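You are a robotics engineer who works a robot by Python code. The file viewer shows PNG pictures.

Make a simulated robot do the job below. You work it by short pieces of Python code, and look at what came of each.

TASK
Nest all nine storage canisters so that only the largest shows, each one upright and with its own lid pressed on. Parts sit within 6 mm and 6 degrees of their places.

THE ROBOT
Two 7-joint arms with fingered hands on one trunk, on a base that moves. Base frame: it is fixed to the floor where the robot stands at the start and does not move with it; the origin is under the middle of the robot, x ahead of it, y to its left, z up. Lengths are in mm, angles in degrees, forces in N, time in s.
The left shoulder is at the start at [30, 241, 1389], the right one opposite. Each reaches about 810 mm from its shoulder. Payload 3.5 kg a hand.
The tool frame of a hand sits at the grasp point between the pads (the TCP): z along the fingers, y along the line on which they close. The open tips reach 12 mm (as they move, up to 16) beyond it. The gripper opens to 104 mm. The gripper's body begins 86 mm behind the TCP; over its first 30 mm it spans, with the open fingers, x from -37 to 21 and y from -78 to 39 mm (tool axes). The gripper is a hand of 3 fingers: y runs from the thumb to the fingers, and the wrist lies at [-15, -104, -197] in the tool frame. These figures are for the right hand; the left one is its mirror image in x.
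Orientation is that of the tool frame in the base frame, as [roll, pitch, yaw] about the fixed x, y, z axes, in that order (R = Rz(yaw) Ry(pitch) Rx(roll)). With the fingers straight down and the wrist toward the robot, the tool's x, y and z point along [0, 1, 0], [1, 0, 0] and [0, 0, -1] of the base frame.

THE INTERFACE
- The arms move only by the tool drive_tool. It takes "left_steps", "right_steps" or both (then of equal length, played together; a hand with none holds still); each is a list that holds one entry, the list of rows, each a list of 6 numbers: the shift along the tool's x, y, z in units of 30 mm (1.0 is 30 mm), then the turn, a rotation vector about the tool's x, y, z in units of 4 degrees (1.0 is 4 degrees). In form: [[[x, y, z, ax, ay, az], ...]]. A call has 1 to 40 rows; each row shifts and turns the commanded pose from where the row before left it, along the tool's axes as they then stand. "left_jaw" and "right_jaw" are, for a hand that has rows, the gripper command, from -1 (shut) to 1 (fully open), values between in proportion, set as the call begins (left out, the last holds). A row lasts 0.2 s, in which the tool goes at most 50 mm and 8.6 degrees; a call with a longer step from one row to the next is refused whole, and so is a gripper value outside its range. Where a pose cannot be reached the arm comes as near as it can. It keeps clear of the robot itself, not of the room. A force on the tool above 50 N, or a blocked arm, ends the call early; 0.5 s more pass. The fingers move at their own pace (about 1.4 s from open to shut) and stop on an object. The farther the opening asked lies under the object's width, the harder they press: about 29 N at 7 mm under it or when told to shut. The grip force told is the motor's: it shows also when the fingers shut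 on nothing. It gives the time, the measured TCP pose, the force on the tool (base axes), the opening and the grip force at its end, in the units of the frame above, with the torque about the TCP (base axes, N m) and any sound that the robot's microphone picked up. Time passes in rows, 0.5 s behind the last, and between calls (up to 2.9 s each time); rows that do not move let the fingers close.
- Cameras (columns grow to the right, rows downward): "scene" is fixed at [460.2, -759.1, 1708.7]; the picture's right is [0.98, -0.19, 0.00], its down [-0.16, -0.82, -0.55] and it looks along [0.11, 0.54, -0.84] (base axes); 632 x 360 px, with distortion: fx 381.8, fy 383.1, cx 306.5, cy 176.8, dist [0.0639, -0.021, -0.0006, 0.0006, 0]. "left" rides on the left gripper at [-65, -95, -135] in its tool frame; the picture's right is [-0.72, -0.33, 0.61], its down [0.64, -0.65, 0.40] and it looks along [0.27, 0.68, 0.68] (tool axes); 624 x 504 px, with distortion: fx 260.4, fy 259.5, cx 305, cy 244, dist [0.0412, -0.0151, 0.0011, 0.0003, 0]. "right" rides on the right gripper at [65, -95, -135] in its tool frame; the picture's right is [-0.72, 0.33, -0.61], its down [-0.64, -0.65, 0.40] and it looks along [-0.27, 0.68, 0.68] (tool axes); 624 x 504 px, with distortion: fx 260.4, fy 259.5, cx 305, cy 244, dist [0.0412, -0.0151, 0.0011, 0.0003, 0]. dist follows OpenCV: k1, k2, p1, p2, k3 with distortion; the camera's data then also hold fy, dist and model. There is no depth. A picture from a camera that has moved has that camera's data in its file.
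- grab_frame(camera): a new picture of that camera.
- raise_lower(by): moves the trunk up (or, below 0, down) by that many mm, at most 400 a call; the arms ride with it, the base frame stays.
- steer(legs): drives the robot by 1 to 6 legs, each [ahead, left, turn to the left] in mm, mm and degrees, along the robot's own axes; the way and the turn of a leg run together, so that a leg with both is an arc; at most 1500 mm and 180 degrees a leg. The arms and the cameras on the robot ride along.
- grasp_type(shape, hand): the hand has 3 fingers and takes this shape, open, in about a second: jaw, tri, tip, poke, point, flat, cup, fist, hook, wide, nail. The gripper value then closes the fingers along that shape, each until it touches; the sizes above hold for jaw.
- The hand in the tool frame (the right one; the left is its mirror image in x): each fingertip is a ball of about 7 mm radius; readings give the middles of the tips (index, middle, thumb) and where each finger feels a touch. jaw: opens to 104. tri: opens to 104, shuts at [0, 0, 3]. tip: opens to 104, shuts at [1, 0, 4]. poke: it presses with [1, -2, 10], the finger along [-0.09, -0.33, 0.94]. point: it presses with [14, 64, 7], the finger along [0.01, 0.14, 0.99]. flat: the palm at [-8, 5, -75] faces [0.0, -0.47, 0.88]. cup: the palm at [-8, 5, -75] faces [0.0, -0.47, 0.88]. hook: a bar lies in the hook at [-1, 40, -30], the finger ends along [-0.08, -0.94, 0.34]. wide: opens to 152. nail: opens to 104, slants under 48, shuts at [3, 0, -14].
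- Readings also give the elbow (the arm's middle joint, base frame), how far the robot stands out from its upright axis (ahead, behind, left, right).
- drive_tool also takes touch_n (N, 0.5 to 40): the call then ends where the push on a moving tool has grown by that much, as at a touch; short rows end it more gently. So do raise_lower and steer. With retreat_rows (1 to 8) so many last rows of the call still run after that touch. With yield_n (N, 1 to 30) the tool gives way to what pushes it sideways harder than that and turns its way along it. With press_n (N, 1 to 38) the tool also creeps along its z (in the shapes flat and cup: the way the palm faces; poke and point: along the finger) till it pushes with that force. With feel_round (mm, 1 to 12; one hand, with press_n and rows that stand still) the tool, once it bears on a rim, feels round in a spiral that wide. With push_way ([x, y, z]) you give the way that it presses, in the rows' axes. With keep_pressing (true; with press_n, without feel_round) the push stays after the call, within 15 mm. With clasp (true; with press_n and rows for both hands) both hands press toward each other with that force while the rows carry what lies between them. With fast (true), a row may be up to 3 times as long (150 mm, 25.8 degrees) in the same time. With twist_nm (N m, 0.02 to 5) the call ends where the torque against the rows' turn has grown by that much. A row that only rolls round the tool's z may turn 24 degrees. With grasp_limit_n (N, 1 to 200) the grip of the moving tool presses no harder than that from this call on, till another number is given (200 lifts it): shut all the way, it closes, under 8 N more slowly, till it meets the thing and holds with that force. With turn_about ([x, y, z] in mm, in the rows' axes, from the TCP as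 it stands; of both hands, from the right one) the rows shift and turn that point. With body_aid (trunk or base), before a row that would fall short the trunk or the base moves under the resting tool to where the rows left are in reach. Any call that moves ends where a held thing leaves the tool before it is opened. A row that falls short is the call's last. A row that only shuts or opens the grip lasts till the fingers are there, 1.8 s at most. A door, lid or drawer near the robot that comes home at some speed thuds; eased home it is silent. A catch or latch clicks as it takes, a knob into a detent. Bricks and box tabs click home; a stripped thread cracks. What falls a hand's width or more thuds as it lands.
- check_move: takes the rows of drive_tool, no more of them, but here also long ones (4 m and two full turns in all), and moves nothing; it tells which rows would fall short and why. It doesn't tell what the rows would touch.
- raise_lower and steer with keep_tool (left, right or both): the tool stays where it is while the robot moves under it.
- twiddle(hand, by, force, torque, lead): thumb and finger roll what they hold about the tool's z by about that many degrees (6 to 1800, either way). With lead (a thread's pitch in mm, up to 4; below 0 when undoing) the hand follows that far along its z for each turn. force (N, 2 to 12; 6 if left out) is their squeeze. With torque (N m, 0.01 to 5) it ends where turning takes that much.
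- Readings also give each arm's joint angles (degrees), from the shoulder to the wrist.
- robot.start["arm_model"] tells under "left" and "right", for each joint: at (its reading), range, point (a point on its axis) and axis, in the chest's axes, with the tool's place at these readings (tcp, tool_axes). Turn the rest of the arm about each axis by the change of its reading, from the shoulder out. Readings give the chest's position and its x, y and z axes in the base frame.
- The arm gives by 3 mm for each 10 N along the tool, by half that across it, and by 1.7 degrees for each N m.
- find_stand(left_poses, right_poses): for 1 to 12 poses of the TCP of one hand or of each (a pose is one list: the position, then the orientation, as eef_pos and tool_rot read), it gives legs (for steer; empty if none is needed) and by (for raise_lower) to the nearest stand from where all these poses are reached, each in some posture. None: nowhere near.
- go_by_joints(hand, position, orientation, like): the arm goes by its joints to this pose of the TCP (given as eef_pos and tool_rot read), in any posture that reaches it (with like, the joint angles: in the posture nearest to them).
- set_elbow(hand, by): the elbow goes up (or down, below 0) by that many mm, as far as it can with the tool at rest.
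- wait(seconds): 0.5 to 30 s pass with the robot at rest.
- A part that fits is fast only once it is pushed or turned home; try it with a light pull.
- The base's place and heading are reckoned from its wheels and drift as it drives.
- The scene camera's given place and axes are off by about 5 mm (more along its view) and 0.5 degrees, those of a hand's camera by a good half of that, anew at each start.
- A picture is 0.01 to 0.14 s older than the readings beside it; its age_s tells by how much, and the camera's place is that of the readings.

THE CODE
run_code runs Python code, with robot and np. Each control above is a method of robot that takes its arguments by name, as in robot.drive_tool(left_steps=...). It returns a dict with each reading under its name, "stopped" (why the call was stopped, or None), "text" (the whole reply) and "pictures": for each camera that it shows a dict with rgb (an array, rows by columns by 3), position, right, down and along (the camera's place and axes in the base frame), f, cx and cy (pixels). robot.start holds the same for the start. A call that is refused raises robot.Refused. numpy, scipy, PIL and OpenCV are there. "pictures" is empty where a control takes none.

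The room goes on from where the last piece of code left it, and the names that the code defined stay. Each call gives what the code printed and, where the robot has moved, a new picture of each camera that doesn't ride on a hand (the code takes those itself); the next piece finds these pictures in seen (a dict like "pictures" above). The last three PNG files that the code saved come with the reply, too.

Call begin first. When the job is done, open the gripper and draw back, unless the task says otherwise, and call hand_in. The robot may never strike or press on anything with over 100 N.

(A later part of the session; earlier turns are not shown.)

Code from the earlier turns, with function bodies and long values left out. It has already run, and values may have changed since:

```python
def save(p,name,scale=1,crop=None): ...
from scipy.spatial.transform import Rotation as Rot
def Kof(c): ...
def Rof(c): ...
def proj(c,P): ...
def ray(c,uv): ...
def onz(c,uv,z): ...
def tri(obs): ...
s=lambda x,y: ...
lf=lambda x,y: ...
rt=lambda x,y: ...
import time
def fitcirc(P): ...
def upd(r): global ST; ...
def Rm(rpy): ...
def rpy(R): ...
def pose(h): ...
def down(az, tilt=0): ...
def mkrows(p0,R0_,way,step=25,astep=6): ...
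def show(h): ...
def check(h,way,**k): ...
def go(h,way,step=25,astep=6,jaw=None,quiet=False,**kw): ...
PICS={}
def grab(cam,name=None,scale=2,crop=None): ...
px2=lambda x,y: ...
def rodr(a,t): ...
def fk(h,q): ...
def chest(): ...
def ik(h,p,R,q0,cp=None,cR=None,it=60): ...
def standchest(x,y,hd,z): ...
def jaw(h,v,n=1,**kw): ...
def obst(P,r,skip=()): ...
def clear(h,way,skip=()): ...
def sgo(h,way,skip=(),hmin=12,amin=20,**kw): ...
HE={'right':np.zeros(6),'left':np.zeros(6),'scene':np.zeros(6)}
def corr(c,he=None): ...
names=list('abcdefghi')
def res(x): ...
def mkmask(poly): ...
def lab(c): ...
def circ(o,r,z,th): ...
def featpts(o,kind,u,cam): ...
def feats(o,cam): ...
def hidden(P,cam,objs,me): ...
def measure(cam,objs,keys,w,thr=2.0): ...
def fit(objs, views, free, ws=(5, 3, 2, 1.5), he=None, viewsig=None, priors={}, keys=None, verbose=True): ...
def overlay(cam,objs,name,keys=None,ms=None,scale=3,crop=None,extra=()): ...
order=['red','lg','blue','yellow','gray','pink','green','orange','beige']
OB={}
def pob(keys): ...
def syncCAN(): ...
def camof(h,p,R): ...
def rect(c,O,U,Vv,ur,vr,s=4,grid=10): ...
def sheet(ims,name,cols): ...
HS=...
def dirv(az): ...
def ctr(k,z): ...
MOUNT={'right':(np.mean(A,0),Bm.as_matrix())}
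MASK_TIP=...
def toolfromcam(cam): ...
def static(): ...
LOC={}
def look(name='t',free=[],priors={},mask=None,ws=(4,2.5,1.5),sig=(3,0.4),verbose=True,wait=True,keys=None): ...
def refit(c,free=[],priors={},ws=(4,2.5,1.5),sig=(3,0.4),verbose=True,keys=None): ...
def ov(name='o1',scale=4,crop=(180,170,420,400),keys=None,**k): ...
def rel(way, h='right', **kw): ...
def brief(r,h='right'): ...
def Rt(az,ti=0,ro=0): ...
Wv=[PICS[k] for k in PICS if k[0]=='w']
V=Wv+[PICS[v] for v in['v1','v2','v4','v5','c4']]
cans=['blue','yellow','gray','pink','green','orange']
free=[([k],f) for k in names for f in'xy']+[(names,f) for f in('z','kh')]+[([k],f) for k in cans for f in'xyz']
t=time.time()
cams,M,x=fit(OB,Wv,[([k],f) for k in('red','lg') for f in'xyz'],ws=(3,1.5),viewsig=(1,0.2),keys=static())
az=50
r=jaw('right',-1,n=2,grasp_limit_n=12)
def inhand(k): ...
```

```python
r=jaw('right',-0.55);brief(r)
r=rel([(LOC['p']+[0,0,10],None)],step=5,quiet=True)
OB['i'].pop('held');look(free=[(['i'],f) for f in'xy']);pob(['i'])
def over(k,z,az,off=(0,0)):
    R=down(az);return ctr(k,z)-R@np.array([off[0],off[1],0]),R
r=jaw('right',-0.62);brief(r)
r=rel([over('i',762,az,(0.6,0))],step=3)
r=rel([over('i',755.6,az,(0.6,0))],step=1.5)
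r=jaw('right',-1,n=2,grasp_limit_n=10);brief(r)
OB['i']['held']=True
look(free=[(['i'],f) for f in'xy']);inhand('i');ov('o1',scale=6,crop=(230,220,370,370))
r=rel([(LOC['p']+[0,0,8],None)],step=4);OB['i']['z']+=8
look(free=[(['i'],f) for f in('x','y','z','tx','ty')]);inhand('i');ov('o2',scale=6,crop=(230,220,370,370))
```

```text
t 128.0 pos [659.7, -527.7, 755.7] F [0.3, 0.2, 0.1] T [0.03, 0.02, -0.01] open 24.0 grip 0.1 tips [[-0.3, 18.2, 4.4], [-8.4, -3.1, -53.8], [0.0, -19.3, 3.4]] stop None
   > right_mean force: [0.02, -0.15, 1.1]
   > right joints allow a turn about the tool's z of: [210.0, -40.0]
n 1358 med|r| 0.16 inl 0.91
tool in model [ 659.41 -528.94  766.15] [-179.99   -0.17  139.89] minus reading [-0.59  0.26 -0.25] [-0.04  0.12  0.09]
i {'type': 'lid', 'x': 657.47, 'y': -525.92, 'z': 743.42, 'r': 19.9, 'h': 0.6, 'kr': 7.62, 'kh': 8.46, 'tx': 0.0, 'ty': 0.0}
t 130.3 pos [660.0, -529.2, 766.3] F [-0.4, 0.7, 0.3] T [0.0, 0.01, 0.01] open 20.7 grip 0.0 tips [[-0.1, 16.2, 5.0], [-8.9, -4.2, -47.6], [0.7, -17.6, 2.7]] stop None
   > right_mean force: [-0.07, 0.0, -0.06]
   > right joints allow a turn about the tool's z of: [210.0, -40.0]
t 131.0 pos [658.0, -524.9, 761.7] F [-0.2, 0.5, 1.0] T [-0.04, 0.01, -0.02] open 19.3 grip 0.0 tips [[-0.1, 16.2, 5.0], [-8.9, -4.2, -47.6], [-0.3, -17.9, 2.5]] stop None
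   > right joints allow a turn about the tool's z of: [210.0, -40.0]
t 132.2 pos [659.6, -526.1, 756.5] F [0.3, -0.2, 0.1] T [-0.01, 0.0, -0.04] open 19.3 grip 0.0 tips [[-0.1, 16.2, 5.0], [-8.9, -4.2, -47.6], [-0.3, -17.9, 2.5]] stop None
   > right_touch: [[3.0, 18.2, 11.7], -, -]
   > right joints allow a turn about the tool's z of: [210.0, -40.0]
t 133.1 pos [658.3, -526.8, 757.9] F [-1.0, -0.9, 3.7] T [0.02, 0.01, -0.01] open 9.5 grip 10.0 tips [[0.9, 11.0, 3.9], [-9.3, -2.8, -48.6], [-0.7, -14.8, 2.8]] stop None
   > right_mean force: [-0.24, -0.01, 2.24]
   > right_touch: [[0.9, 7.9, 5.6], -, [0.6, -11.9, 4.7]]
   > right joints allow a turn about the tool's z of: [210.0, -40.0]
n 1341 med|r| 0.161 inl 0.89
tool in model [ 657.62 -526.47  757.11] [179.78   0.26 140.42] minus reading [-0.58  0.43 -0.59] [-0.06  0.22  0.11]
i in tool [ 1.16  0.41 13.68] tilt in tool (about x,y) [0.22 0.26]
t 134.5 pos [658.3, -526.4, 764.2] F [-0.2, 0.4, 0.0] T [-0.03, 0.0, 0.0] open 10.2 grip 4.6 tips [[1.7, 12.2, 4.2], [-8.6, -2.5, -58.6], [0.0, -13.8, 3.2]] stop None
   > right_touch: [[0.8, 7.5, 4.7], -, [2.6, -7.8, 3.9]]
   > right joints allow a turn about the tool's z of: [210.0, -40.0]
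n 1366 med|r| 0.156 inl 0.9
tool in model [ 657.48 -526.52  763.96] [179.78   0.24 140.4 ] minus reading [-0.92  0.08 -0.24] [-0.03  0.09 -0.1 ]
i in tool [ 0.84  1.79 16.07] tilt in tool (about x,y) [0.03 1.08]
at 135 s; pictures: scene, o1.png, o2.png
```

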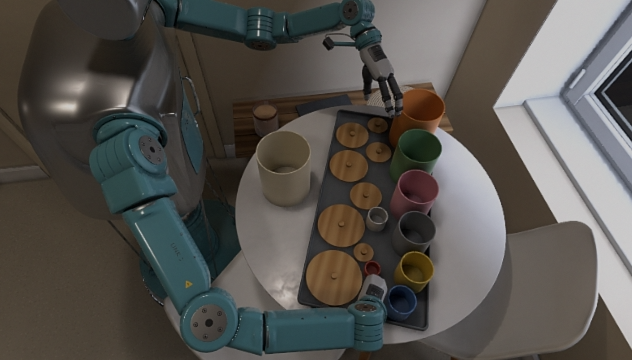

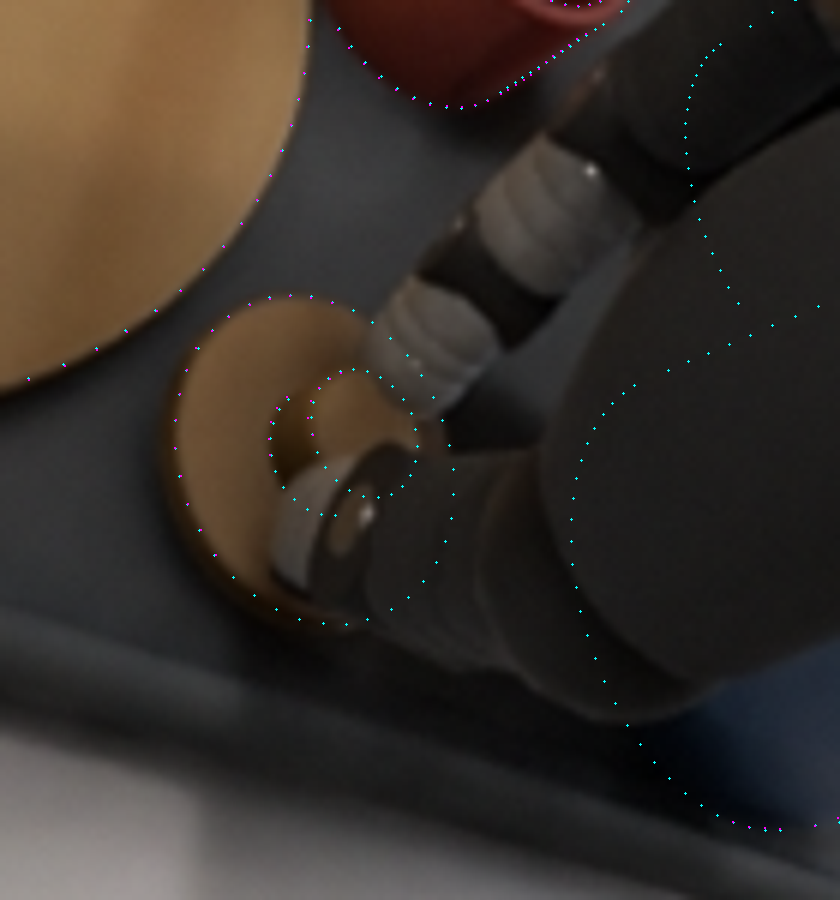

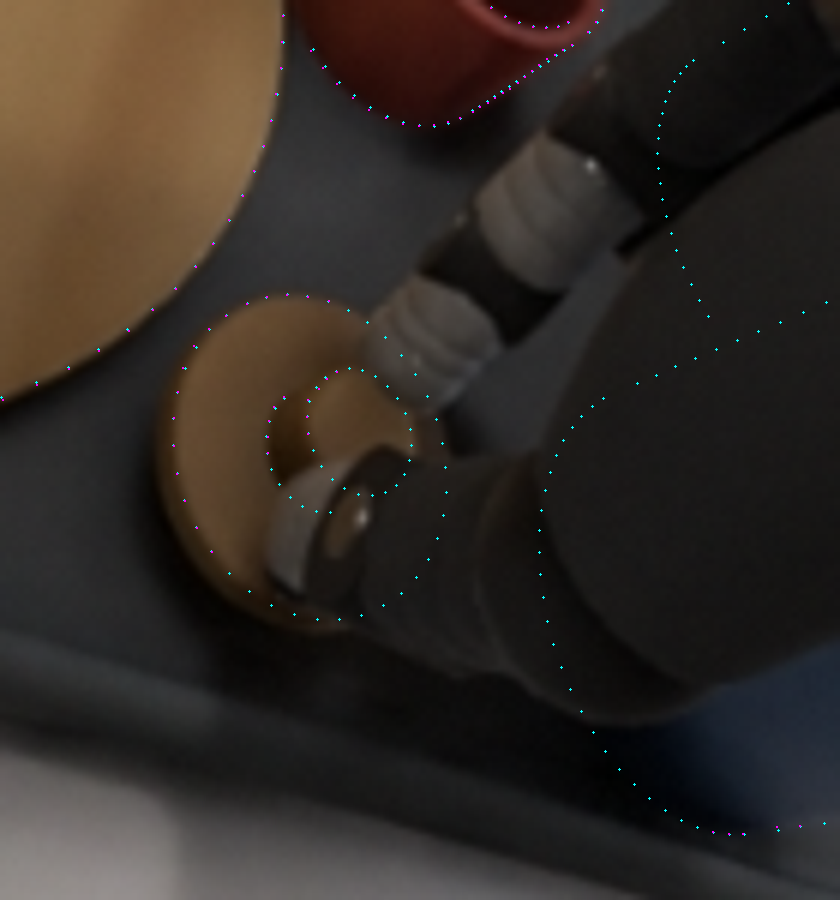

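```python
HELD={}
def carry():
    for k,(v,dz) in HELD.items():
        P=LOC['p']+LOC['R']@v;OB[k].update(x=P[0],y=P[1],z=P[2]+dz)
def toolfor(k,x,y,z,R=None):
    R=LOC['R'] if R is None else R
    return np.array([x,y,z])-R@HELD[k][0],R
HELD['i']=(np.array([1.8,0.4,14.1]),0)
o=OB['red'];R=down(az)
r=rel([(LOC['p']+[0,0,36],R),toolfor('i',o['x'],o['y'],o['z']+20,R)],step=8)
carry();look(free=[(['i'],f) for f in'xy']+[(['red'],f) for f in'xy']);inhand('i');pob(['i','red']);ov('o1',scale=6,crop=(230,220,370,370))
```

```text
t 138.6 pos [697.4, -453.8, 799.3] F [0.7, 0.4, -0.3] T [-0.02, 0.03, 0.02] open 10.5 grip 4.3 tips [[1.7, 12.2, 4.2], [-9.0, -3.0, -57.1], [0.0, -12.7, 3.2]] stop None
   > right_touch: [[1.0, 8.2, 5.3], -, [2.0, -7.8, 3.8]]
   > right joints allow a turn about the tool's z of: [140.0, -50.0]
n 1545 med|r| 0.14 inl 0.94
tool in model [ 697.59 -453.44  799.1 ] [-179.99   -0.01  139.87] minus reading [ 0.19  0.36 -0.  ] [-0.15  0.15 -0.03]
i in tool [ 2.44 -1.36 14.66] tilt in tool (about x,y) [-0.2   0.83]
i {'type': 'lid', 'x': 694.85, 'y': -452.9, 'z': 784.44, 'r': 19.9, 'h': 0.6, 'kr': 7.62, 'kh': 8.46, 'tx': 0.68, 'ty': 0.53, 'held': 1.0}
red {'type': 'can', 'x': 696.21, 'y': -452.11, 'z': 764.44, 'r': 20.0, 'h': 27.8, 'w': 3.08}
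at 139 s; pictures: scene, o1.png
```

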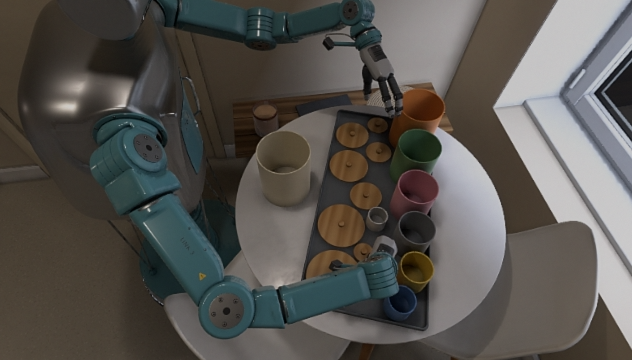

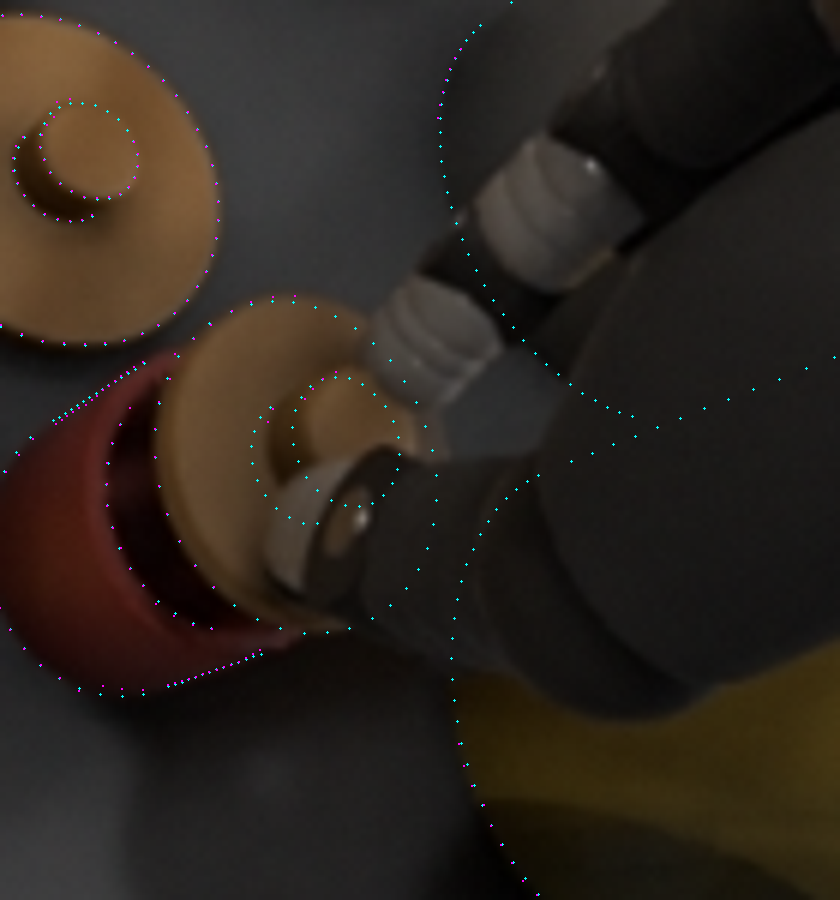

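```python
OB['i'].update(h=3.,tx=0.,ty=0.);carry()
refit(LOC['raw'],free=[(['i'],f) for f in'xyh']+[(['red'],f) for f in'xy'],ws=(2,1.5,1.2));v=inhand('i');pob(['i','red']);ov('o1',scale=6,crop=(230,220,370,370))
HELD['i']=(v,0);o=OB['red']
if np.linalg.norm(v-[1.8,0.4,14.1])<1.8:
    r=rel([toolfor('i',o['x'],o['y'],o['z']+10)],step=4)
    r=rel([toolfor('i',o['x'],o['y'],o['z']+0)],step=1,touch_n=3)
    carry();look(free=[(['i'],f) for f in'xy']+[(['red'],f) for f in'xy'],ws=(2,1.5,1.2));inhand('i');pob(['i','red']);ov('o2',scale=6,crop=(230,220,370,370))
```

```text
n 1542 med|r| 0.136 inl 0.95
tool in model [ 697.58 -453.44  799.1 ] [-179.99   -0.01  139.87] minus reading [0.18 0.36 0.  ] [-0.16  0.14 -0.03]
i in tool [ 1.44  0.38 14.11] tilt in tool (about x,y) [-0.01 -0.01]
i {'type': 'lid', 'x': 696.72, 'y': -452.22, 'z': 785.0, 'r': 19.9, 'h': 4.29, 'kr': 7.62, 'kh': 8.46, 'tx': 0.0, 'ty': 0.0, 'held': 1.0}
red {'type': 'can', 'x': 696.2, 'y': -452.12, 'z': 764.44, 'r': 20.0, 'h': 27.8, 'w': 3.08}
t 140.1 pos [698.2, -452.4, 788.1] F [1.0, 0.0, -0.6] T [-0.01, -0.01, -0.01] open 10.5 grip 4.3 tips [[1.7, 12.2, 4.2], [-9.0, -3.0, -57.1], [0.0, -12.7, 3.2]] stop None
   > right_touch: [[0.5, 7.9, 5.1], -, [2.1, -8.2, 3.7]]
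   > right joints allow a turn about the tool's z of: [200.0, -50.0]
t 142.6 pos [697.1, -452.4, 782.2] F [0.2, -0.4, 1.7] T [0.01, -0.01, 0.01] open 8.7 grip 5.5 tips [[-0.7, 11.8, 4.5], [-8.0, -2.1, -57.7], [0.7, -12.8, 3.0]] stop stopped in row 10 (right hand): the force on the tool changed by as much as was asked; the commanded pose now lies on the row's line, as far along as the tool got
   > right_touch: [[0.6, 8.0, 4.4], -, [2.1, -6.5, 3.6]]
   > right joints allow a turn about the tool's z of: [150.0, -50.0]
   > stopped in row 10 (right hand): the force on the tool changed by as much as was asked; the commanded pose now lies on the row's line, as far along as the tool got
n 1438 med|r| 0.144 inl 0.95
tool in model [ 697.03 -453.41  782.6 ] [-179.95   -0.04  139.88] minus reading [-0.07 -0.91  0.4 ] [-0.17  0.19 -0.02]
i in tool [ 1.74  0.82 14.06] tilt in tool (about x,y) [-0.05 -0.04]
i {'type': 'lid', 'x': 696.21, 'y': -451.66, 'z': 768.54, 'r': 19.9, 'h': 4.29, 'kr': 7.62, 'kh': 8.46, 'tx': 0.0, 'ty': 0.0, 'held': 1.0}
red {'type': 'can', 'x': 696.47, 'y': -451.61, 'z': 764.44, 'r': 20.0, 'h': 27.8, 'w': 3.08}
at 143 s; pictures: scene, o1.png, o2.png
```

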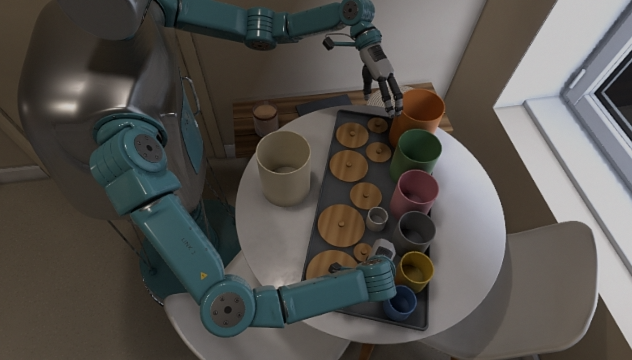

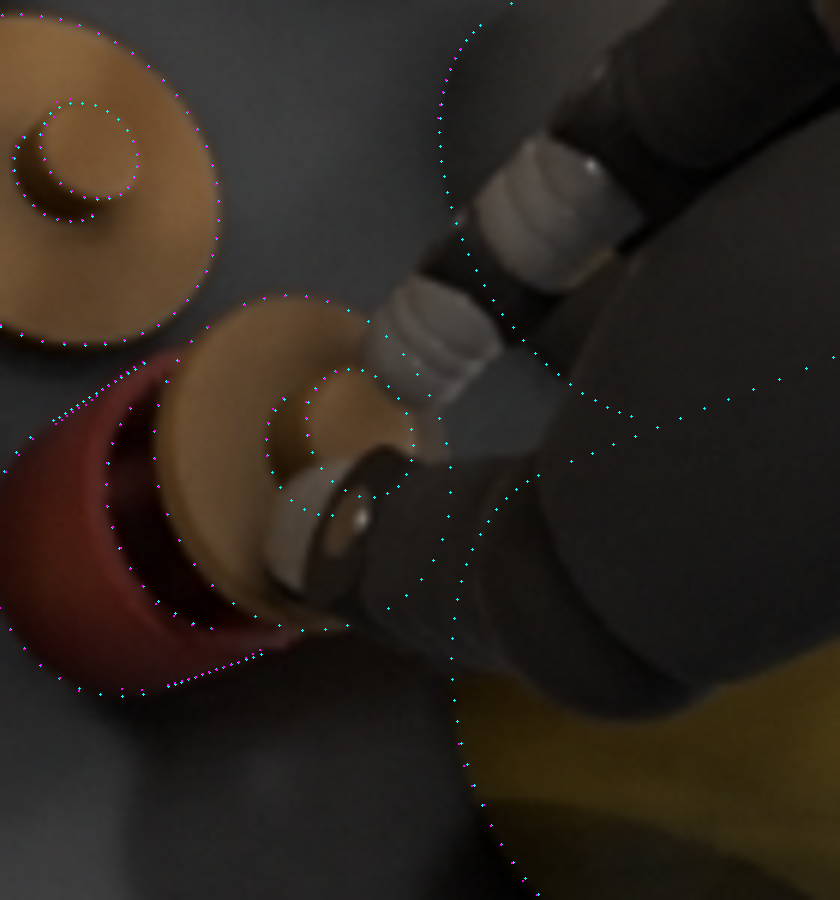

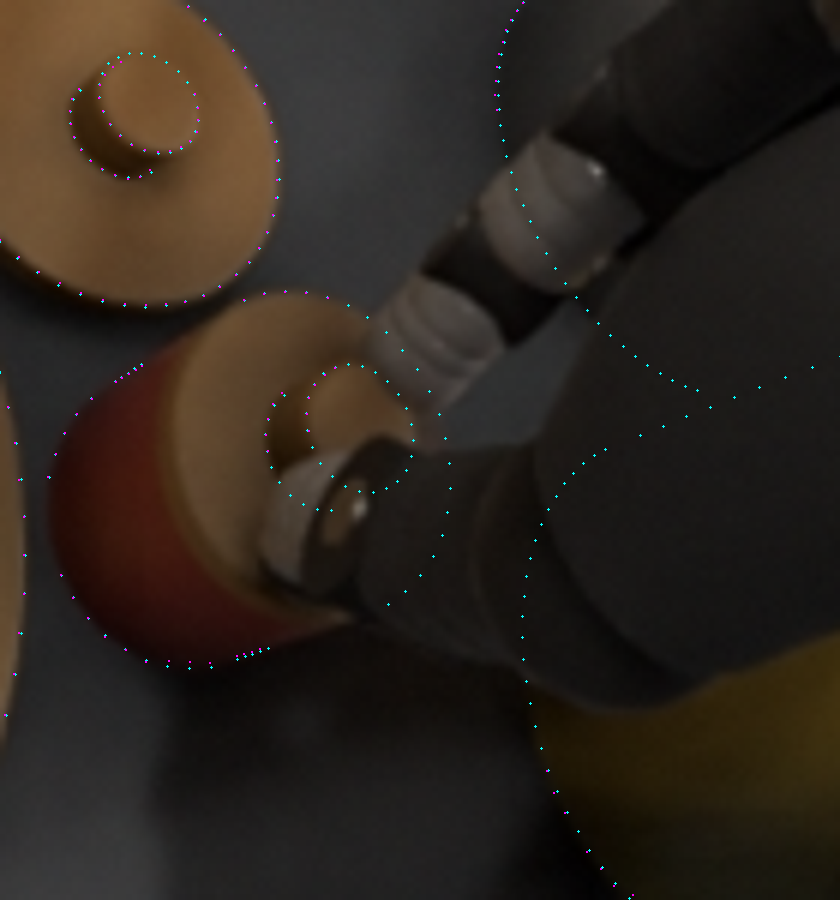

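```python
def press(n,rows=6,h='right',**kw):
    p0=pose(h)[0];r=upd(robot.drive_tool(**{h+'_steps':[[[0.]*6]*rows]},press_n=n,**kw));LOC['p']=LOC['p']+pose(h)[0]-p0;brief(r,h);return r
for n in(6,12,20):
    r=press(n)
    look(free=[(['i'],f) for f in'z'],ws=(2,1.5,1.2));inhand('i');print(OB['i']['z'])
ov('o2',scale=6,crop=(230,220,370,370))
```

```text
t 144.6 pos [696.7, -453.3, 781.5] F [-1.5, 0.5, 5.8] T [0.03, 0.02, 0.02] open 9.3 grip 10.2 tips [[0.9, 11.7, 2.9], [-7.3, -1.9, -58.8], [0.7, -12.8, 3.0]] stop None
   > right_mean force: [-0.67, 0.07, 5.09]
   > right_touch: [[2.1, 8.8, 6.7], -, [1.3, -8.0, 4.3]]
   > right joints allow a turn about the tool's z of: [150.0, -50.0]
n 1445 med|r| 0.14 inl 0.95
tool in model [ 697.6  -453.31  782.28] [179.78  -0.04 139.85] minus reading [ 0.9  -0.01  0.68] [-0.1   0.01 -0.15]
i in tool [ 2.11  0.32 13.41] tilt in tool (about x,y) [ 0.22 -0.04]
768.8791760405693
t 146.6 pos [697.0, -453.0, 781.3] F [-0.4, 0.3, 12.2] T [0.06, 0.0, 0.0] open 9.2 grip 9.9 tips [[0.9, 11.7, 2.9], [-7.3, -1.9, -58.8], [0.7, -12.8, 3.0]] stop None
   > right_mean force: [-0.97, -0.14, 10.74]
   > right_touch: [[1.4, 9.9, 8.0], -, [1.7, -8.9, 4.6]]
   > right joints allow a turn about the tool's z of: [200.0, -50.0]
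   > heard: snap
n 1440 med|r| 0.143 inl 0.95
tool in model [ 697.82 -452.98  782.15] [179.61   0.09 139.74] minus reading [0.92 0.02 0.75] [-0.07  0.08 -0.06]
i in tool [ 2.1  -0.12 13.18] tilt in tool (about x,y) [0.39 0.09]
768.9594159028525
t 148.6 pos [697.2, -453.0, 781.3] F [-3.4, -0.5, 18.9] T [0.04, 0.11, -0.02] open 8.5 grip 10.5 tips [[0.9, 11.7, 2.9], [-7.3, -1.9, -58.8], [0.7, -12.8, 3.0]] stop None
   > right_mean force: [-2.63, -0.04, 18.48]
   > right_touch: [[2.0, 9.6, 7.8], -, [2.8, -10.4, 6.6]]
   > right joints allow a turn about the tool's z of: [200.0, -50.0]
n 1448 med|r| 0.143 inl 0.95
tool in model [ 698.03 -452.99  782.06] [179.53   0.1  139.72] minus reading [0.83 0.01 0.76] [-0.1   0.08 -0.08]
i in tool [ 2.27 -0.27 12.98] tilt in tool (about x,y) [0.47 0.1 ]
769.0700525654368
at 149 s; pictures: scene, o2.png
```

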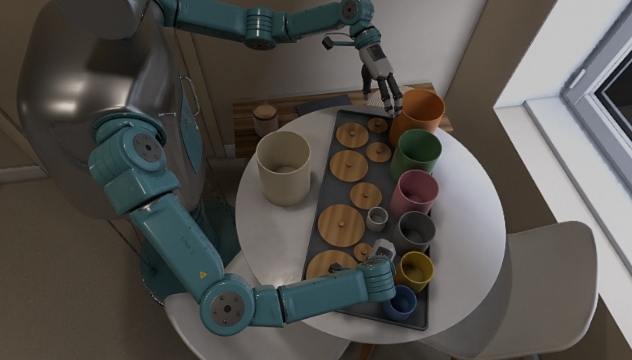

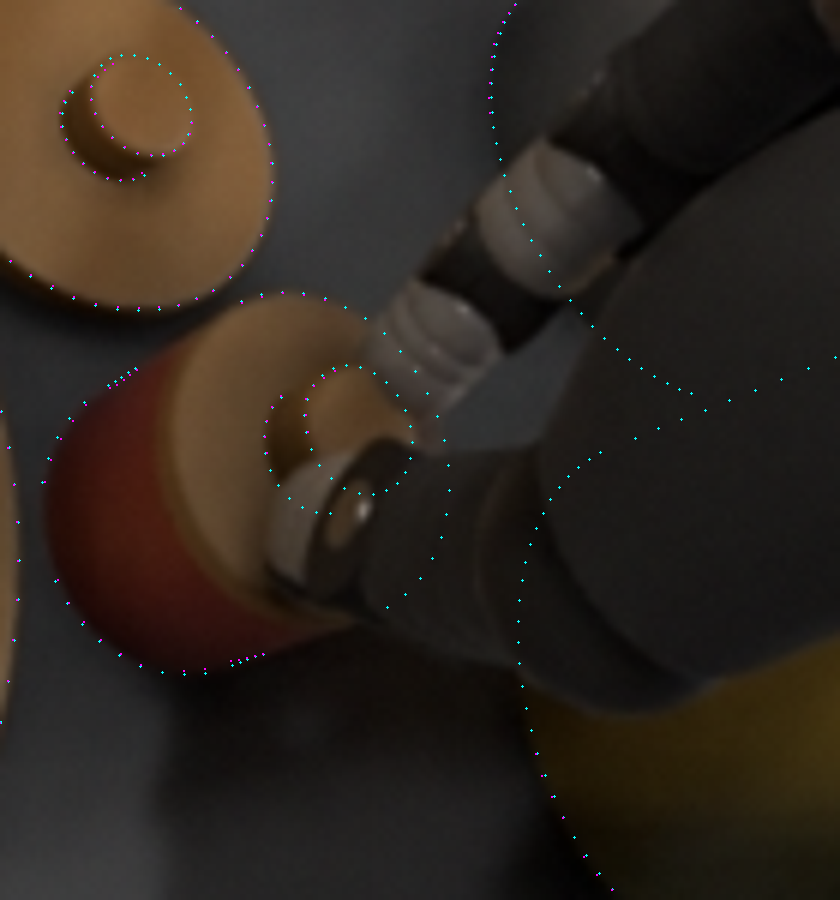

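```python
def weigh(s=3,h='right'):
    r=upd(robot.wait(seconds=s));print('mean force',r.get(h+'_mean force'),'grip',r[h+'_gripper_force'],'open',r[h+'_opening']);return r.get(h+'_mean force')
weigh(1)
r=rel([(LOC['p']+[0,0,10],down(az))],step=2.5)
weigh(4)
HELD['i']=(np.array([2,0.3,14.]),0);HELD['red']=(HELD['i'][0],-4.3);OB['red']['held']=True;carry()
OB['red']['marg']=-3;OB['i']['marg']=-1
look(free=[(['i'],f) for f in'xy']+[(['red'],f) for f in'xy'],ws=(3,1.5,1.2));inhand('i');inhand('red');pob(['i','red']);ov('o2',scale=6,crop=(230,220,370,370))
```

```text
mean force [-3.14, -0.08, 19.23] grip 10.4 open 8.5
t 151.1 pos [697.1, -453.4, 781.9] F [0.6, 0.4, 2.6] T [0.03, 0.0, 0.02] open 7.8 grip 10.2 tips [[-0.1, 12.1, 3.2], [-7.3, -1.9, -58.8], [-0.7, -11.5, 2.7]] stop None
   > right_touch: [[0.9, 9.2, 5.3], -, [0.5, -6.8, 3.8]]
   > right joints allow a turn about the tool's z of: [150.0, -50.0]
mean force [0.08, 0.43, 4.1] grip 9.9 open 7.8
n 1441 med|r| 0.144 inl 0.94
tool in model [ 697.55 -453.28  782.65] [-179.6    -0.1   139.94] minus reading [0.95 0.02 0.75] [-0.07  0.07 -0.16]
i in tool [ 2.17 -0.15  4.6 ] tilt in tool (about x,y) [-0.4 -0.1]
red in tool [1.84 0.47 8.9 ] tilt in tool (about x,y) [-0.4 -0.1]
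i {'type': 'lid', 'x': 695.77, 'y': -452.03, 'z': 778.06, 'r': 19.9, 'h': 4.29, 'kr': 7.62, 'kh': 8.46, 'tx': 0.0, 'ty': 0.0, 'held': 1.0, 'marg': -1.0}
red {'type': 'can', 'x': 696.4, 'y': -451.77, 'z': 773.76, 'r': 20.0, 'h': 27.8, 'w': 3.08, 'held': 1.0, 'marg': -3.0}
at 156 s; pictures: scene, o2.png
```

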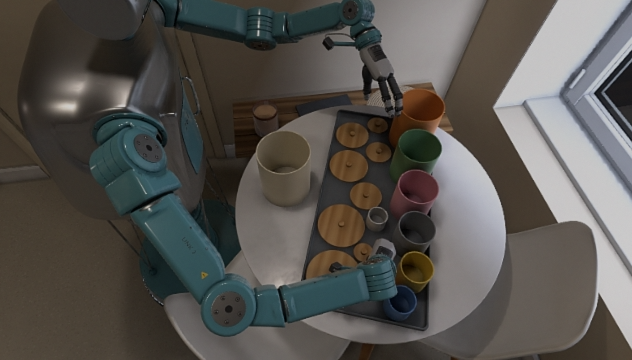

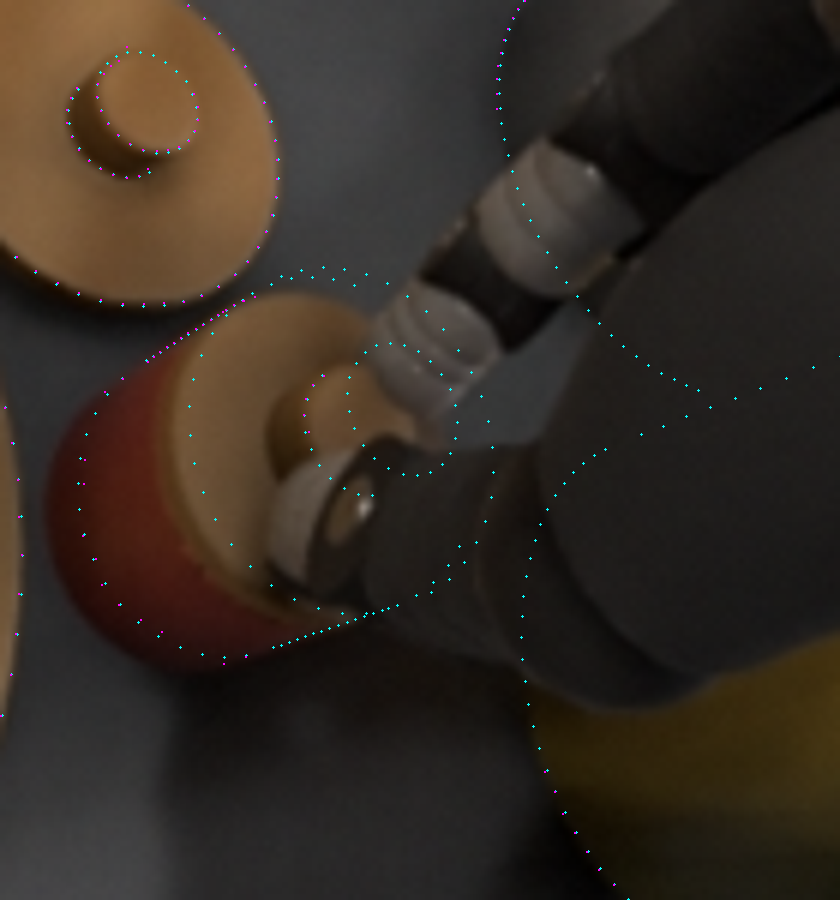

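```python
r=rel([(LOC['p']+[0,0,11],down(az))],step=2.5)
weigh(4)
def look2(free,ws=(3,1.5,1.2),priors={},**k):
    look(verbose=False,ws=(4,2),**k);carry();return refit(LOC['raw'],free=free,ws=ws,priors=priors)
look2([(['i'],f) for f in'xy']+[(['red'],f) for f in'xy']);inhand('i');inhand('red');pob(['i','red']);ov('o2',scale=6,crop=(230,220,370,370))
```

```text
t 157.0 pos [697.6, -453.7, 791.8] F [0.7, -0.8, 0.8] T [0.01, 0.0, -0.02] open 9.6 grip 4.5 tips [[1.2, 7.6, 2.7], [-7.8, -2.1, -57.3], [0.3, -7.8, 0.8]] stop None
   > right_touch: [[2.3, 3.0, 6.8], -, [3.2, -9.4, 9.0]]
   > right joints allow a turn about the tool's z of: [200.0, -50.0]
mean force [0.2, 0.14, 0.91] grip 4.8 open 9.3
n 1480 med|r| 0.136 inl 0.94
tool in model [ 696.99 -452.95  791.33] [-179.64    0.24  139.96] minus reading [-0.41  0.85 -0.47] [-0.15  0.07 -0.04]
i in tool [ 3.38 -1.61 14.  ] tilt in tool (about x,y) [-0.36  0.24]
red in tool [ 2.33  1.5  18.29] tilt in tool (about x,y) [-0.36  0.24]
i {'type': 'lid', 'x': 693.36, 'y': -452.11, 'z': 777.32, 'r': 19.9, 'h': 4.29, 'kr': 7.62, 'kh': 8.46, 'tx': 0.0, 'ty': 0.0, 'held': 1.0, 'marg': -1.0}
red {'type': 'can', 'x': 696.16, 'y': -450.45, 'z': 773.02, 'r': 20.0, 'h': 27.8, 'w': 3.08, 'held': 1.0, 'marg': -3.0}
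at 162 s; pictures: scene, o2.png
```

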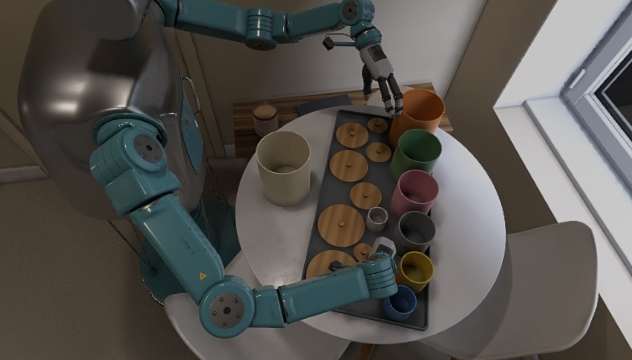

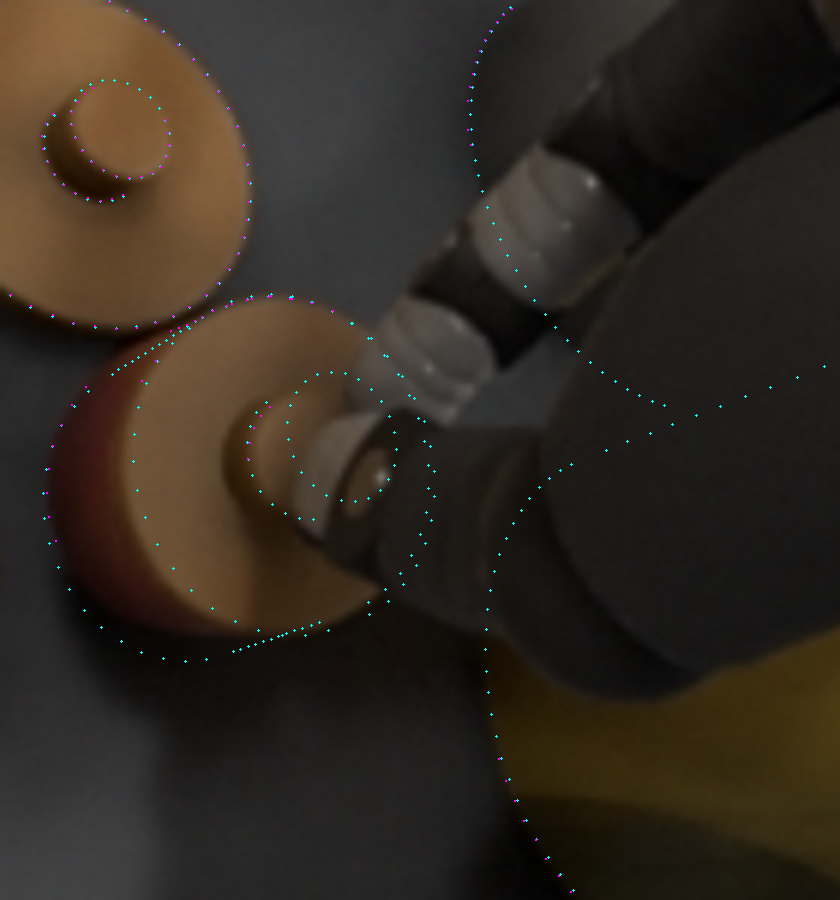

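```python
r=rel([(LOC['p']-[0,0,2],None)],step=1,touch_n=2)
r=jaw('right',-0.5);brief(r)
r=rel([(LOC['p']+[0,0,25],None)],step=6)
HELD.clear()
for k in('i','red'):OB[k].pop('held');OB[k].update(x=696.3,y=-451.8)
OB['red']['z']=764.5;OB['i']['z']=768.7
OB['red']['only']=('bot','s+','s-')
look(free=[(['i'],f) for f in('x','y','z','h')]+[(['red'],f) for f in'xy'],ws=(5,3,1.5));pob(['i','red']);ov('o2',scale=6,crop=(200,220,370,390))
```

```text
t 162.8 pos [697.7, -453.7, 791.9] F [0.0, -0.5, 1.4] T [-0.02, -0.01, 0.03] open 7.9 grip 4.6 tips [[1.2, 7.6, 2.7], [-8.6, -2.4, -55.7], [0.8, -6.5, 1.9]] stop stopped in row 2 (right hand): the force on the tool changed by as much as was asked; the commanded pose now lies on the row's line, as far along as the tool got
   > right_touch: [[2.2, 3.0, 6.3], -, -]
   > right joints allow a turn about the tool's z of: [200.0, -50.0]
   > stopped in row 2 (right hand): the force on the tool changed by as much as was asked; the commanded pose now lies on the row's line, as far along as the tool got
t 163.9 pos [697.6, -453.8, 791.3] F [-0.4, -0.3, 0.6] T [-0.02, 0.01, -0.04] open 27.6 grip 0.1 tips [[0.1, 20.2, 3.6], [-9.0, -3.7, -47.4], [0.4, -20.9, 3.4]] stop None
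   > right_mean force: [0.35, -0.16, 0.41]
   > right joints allow a turn about the tool's z of: [200.0, -50.0]
t 165.2 pos [697.7, -454.0, 815.8] F [-0.3, 0.1, 0.3] T [0.01, -0.01, -0.02] open 27.6 grip 0.0 tips [[0.1, 20.2, 3.6], [-9.7, -3.3, -47.2], [0.4, -20.9, 3.4]] stop None
   > right joints allow a turn about the tool's z of: [210.0, -60.0]
n 1626 med|r| 0.135 inl 0.95
tool in model [ 696.9  -453.45  815.8 ] [-179.65    0.27  139.95] minus reading [-0.9   0.75  0.  ] [-0.1   0.12 -0.05]
i {'type': 'lid', 'x': 694.2, 'y': -450.66, 'z': 769.33, 'r': 19.9, 'h': -0.35, 'kr': 7.62, 'kh': 8.46, 'tx': 0.0, 'ty': 0.0, 'marg': -1.0}
red {'type': 'can', 'x': 694.54, 'y': -450.53, 'z': 764.5, 'r': 20.0, 'h': 27.8, 'w': 3.08, 'marg': -3.0, 'only': ('bot', 's+', 's-')}
at 166 s; pictures: scene, o2.png
```

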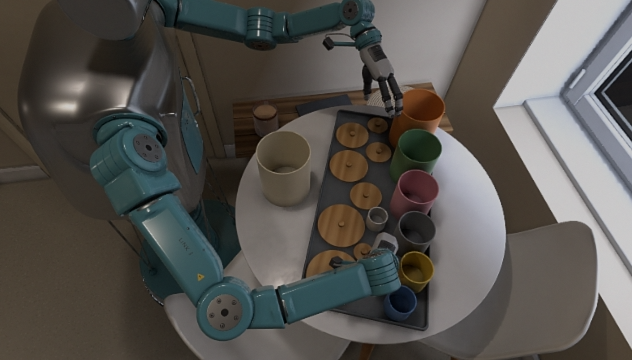

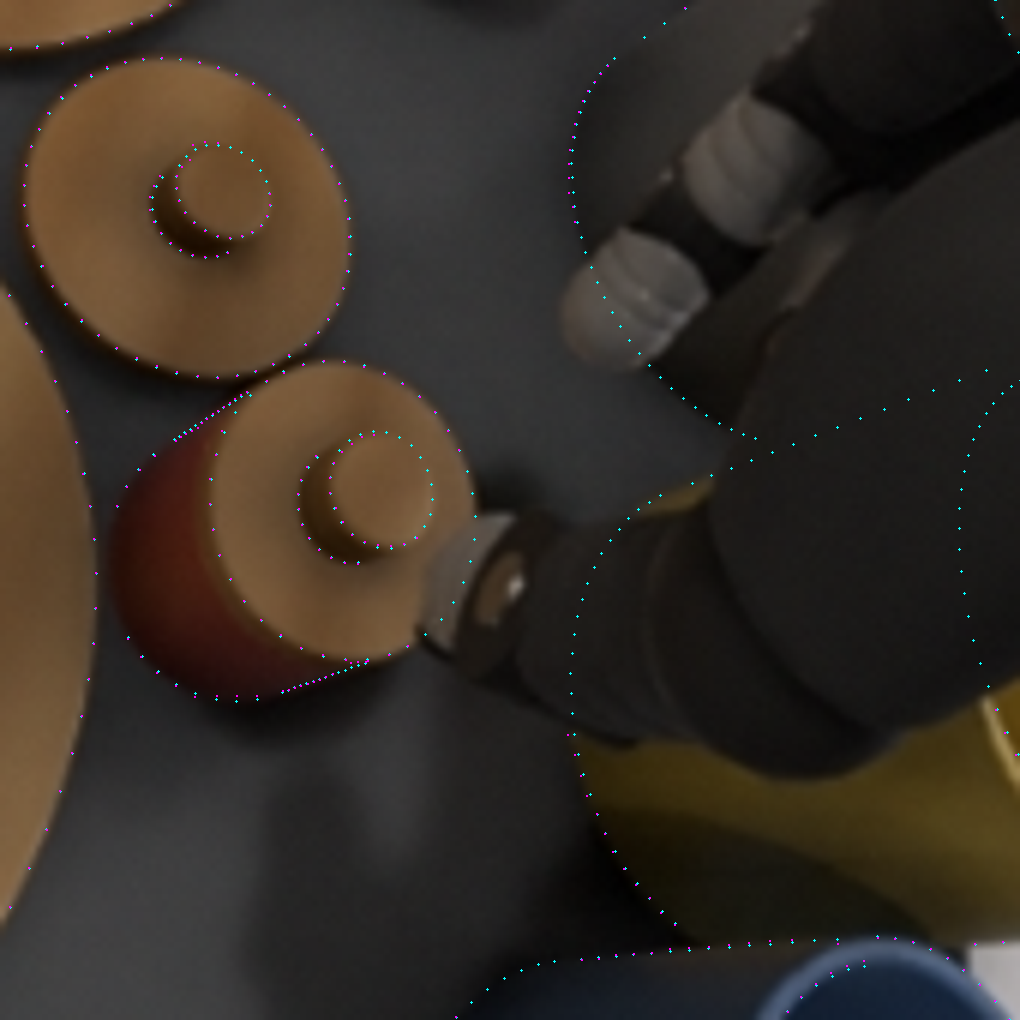

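```python
OB['i'].update(x=694.4,y=-450.6,z=768.8,h=0.6);OB['red'].update(x=694.4,y=-450.6,extra=13)
r=rel([(LOC['p']+[0,0,45],None)],step=15,quiet=True)
upd(robot.grasp_type(shape='nail',hand='right'));r=jaw('right',-0.58);brief(r)
HS_TIP=HS
HS_NAIL=[((2,-18,-14),7.5),((2,-42,-20),9),((0,-42,-45),11),((0,-45,-70),24),((2,18,-14),7),((2,35,-17),7.5),((2,50,-39),9),((3,40,-65),10),((-12,33,-33),9),((-12,32,-60),10),((-8,5,-115),36),((-8,-45,-120),36),((-15,-70,-150),42),((-15,-104,-197),55),((65,-95,-135),28)]
HS=HS_NAIL;MASK_TIP0=MASK_TIP
MASK_N=mkmask([(1248,440),(1160,465),(1110,425),(915,385),(770,355),(730,385),(670,428),(620,485),(590,530),(575,585),(555,625),(533,670),(545,705),(600,735),(690,748),(740,722),(835,645),(900,750),(1010,840),(1050,1008),(1248,1008)])
MASK_TIP=MASK_N
look(verbose=False)
r=rel([over('i',790,az,(2.5,0))],step=12);look()
r=rel([over('i',779,az,(2.5,0))],step=4)
r=rel([over('i',770,az,(2.5,0))],step=1,touch_n=2.5);look();inhand('i');ov('o1',scale=6,crop=(230,220,370,370))
```

```text
t 170.0 pos [697.1, -454.2, 861.1] F [0.3, -0.4, -0.3] T [-0.01, 0.03, 0.0] open 22.9 grip 0.1 tips [[3.6, 18.1, -14.8], [-9.4, -3.1, -47.2], [1.8, -19.7, -15.7]] stop None
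   > right_mean force: [-0.07, 0.02, 0.08]
   > right joints allow a turn about the tool's z of: [220.0, -70.0]
t 172.1 pos [696.6, -451.7, 790.7] F [0.1, 0.0, -0.3] T [0.05, 0.02, -0.01] open 22.8 grip 0.0 tips [[2.1, 18.3, -14.4], [-9.4, -3.1, -47.2], [1.4, -19.4, -14.2]] stop None
   > right joints allow a turn about the tool's z of: [200.0, -50.0]
n 1520 med|r| 0.136 inl 0.93
tool in model [ 696.46 -452.19  790.6 ] [179.94  -0.02 140.02] minus reading [-0.44 -0.59 -0.5 ] [-0.09  0.11 -0.08]
t 173.5 pos [698.0, -451.7, 778.7] F [0.1, 0.5, 0.0] T [0.0, 0.02, 0.01] open 22.8 grip 0.1 tips [[2.1, 18.3, -14.4], [-9.4, -3.1, -47.2], [1.4, -19.4, -14.2]] stop None
   > right joints allow a turn about the tool's z of: [150.0, -50.0]
t 175.7 pos [696.5, -452.2, 770.8] F [0.3, 0.3, 0.7] T [-0.03, 0.01, 0.0] open 22.8 grip 0.1 tips [[2.1, 18.3, -14.4], [-9.4, -3.1, -47.2], [1.4, -19.4, -14.2]] stop None
   > right joints allow a turn about the tool's z of: [200.0, -50.0]
n 1392 med|r| 0.15 inl 0.91
tool in model [ 696.45 -452.2   769.33] [179.96  -0.05 140.01] minus reading [ 0.05 -0.1  -1.37] [-0.09  0.14 -0.09]
i in tool [ 2.6  -0.09  0.53] tilt in tool (about x,y) [ 0.04 -0.05]
at 176 s; pictures: scene, o1.png
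```

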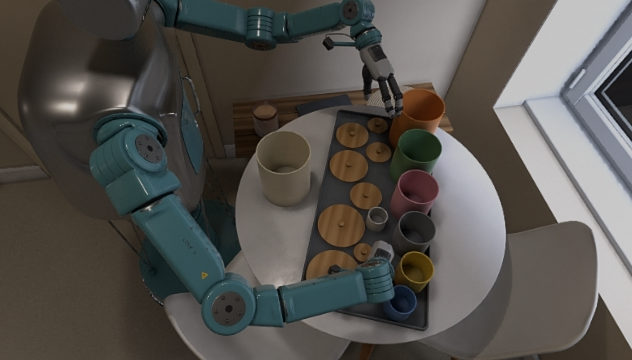

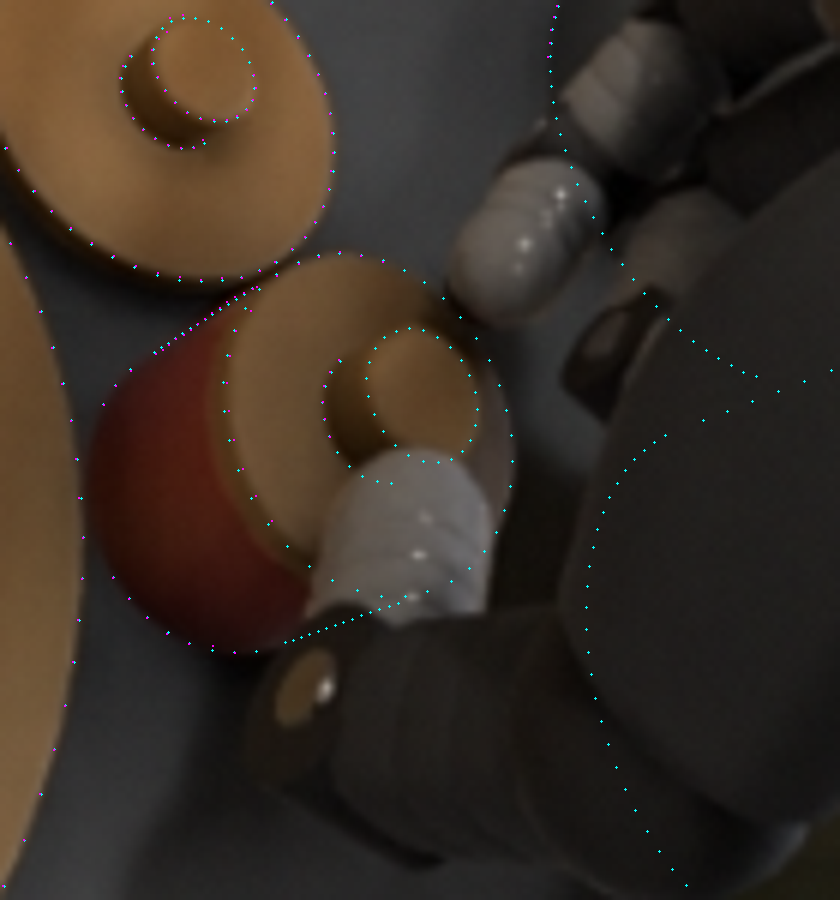

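```python
r=rel([over('i',759,az,(2.5,0))],step=1,touch_n=2.5);look();inhand('i');ov('o1',scale=6,crop=(230,220,370,370))
r=press(3,rows=6,right_jaw=-1,grasp_limit_n=6)
look(free=[(['i'],f) for f in'xy']);inhand('i');ov('o2',scale=6,crop=(230,220,370,370))
```

```text
t 178.9 pos [696.0, -451.5, 764.1] F [0.8, -0.9, 1.4] T [0.02, -0.01, 0.04] open 22.9 grip 0.0 tips [[2.1, 18.3, -14.4], [-9.4, -3.1, -47.2], [1.4, -19.4, -14.2]] stop stopped in row 11 (right hand): the force on the tool changed by as much as was asked; the commanded pose now lies on the row's line, as far along as the tool got
   > right_touch: [[6.2, 14.9, -7.2], -, -]
   > right joints allow a turn about the tool's z of: [200.0, -50.0]
   > stopped in row 11 (right hand): the force on the tool changed by as much as was asked; the commanded pose now lies on the row's line, as far along as the tool got
n 1358 med|r| 0.164 inl 0.89
tool in model [ 696.35 -451.82  763.12] [179.92  -0.07 140.03] minus reading [ 0.25 -0.22 -0.98] [-0.05  0.13 -0.07]
i in tool [ 2.28 -0.31 -5.68] tilt in tool (about x,y) [ 0.08 -0.07]
t 181.6 pos [696.3, -451.3, 764.3] F [-0.6, -0.4, 3.0] T [0.04, -0.01, 0.01] open 9.9 grip 6.2 tips [[2.7, 10.9, -14.3], [-8.4, -4.5, -57.0], [3.3, -14.8, -14.7]] stop None
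   > right_mean force: [-0.33, -0.47, 3.17]
   > right_touch: [[4.3, 7.2, -9.5], -, [4.1, -10.2, -13.6]]
   > right joints allow a turn about the tool's z of: [200.0, -40.0]
n 1350 med|r| 0.161 inl 0.89
tool in model [ 696.56 -451.49  763.32] [179.88  -0.07 140.03] minus reading [ 0.26 -0.19 -0.98] [-0.09  0.17 -0.07]
i in tool [ 3.25 -1.67 -5.48] tilt in tool (about x,y) [ 0.12 -0.07]
at 182 s; pictures: scene, o1.png, o2.png
```

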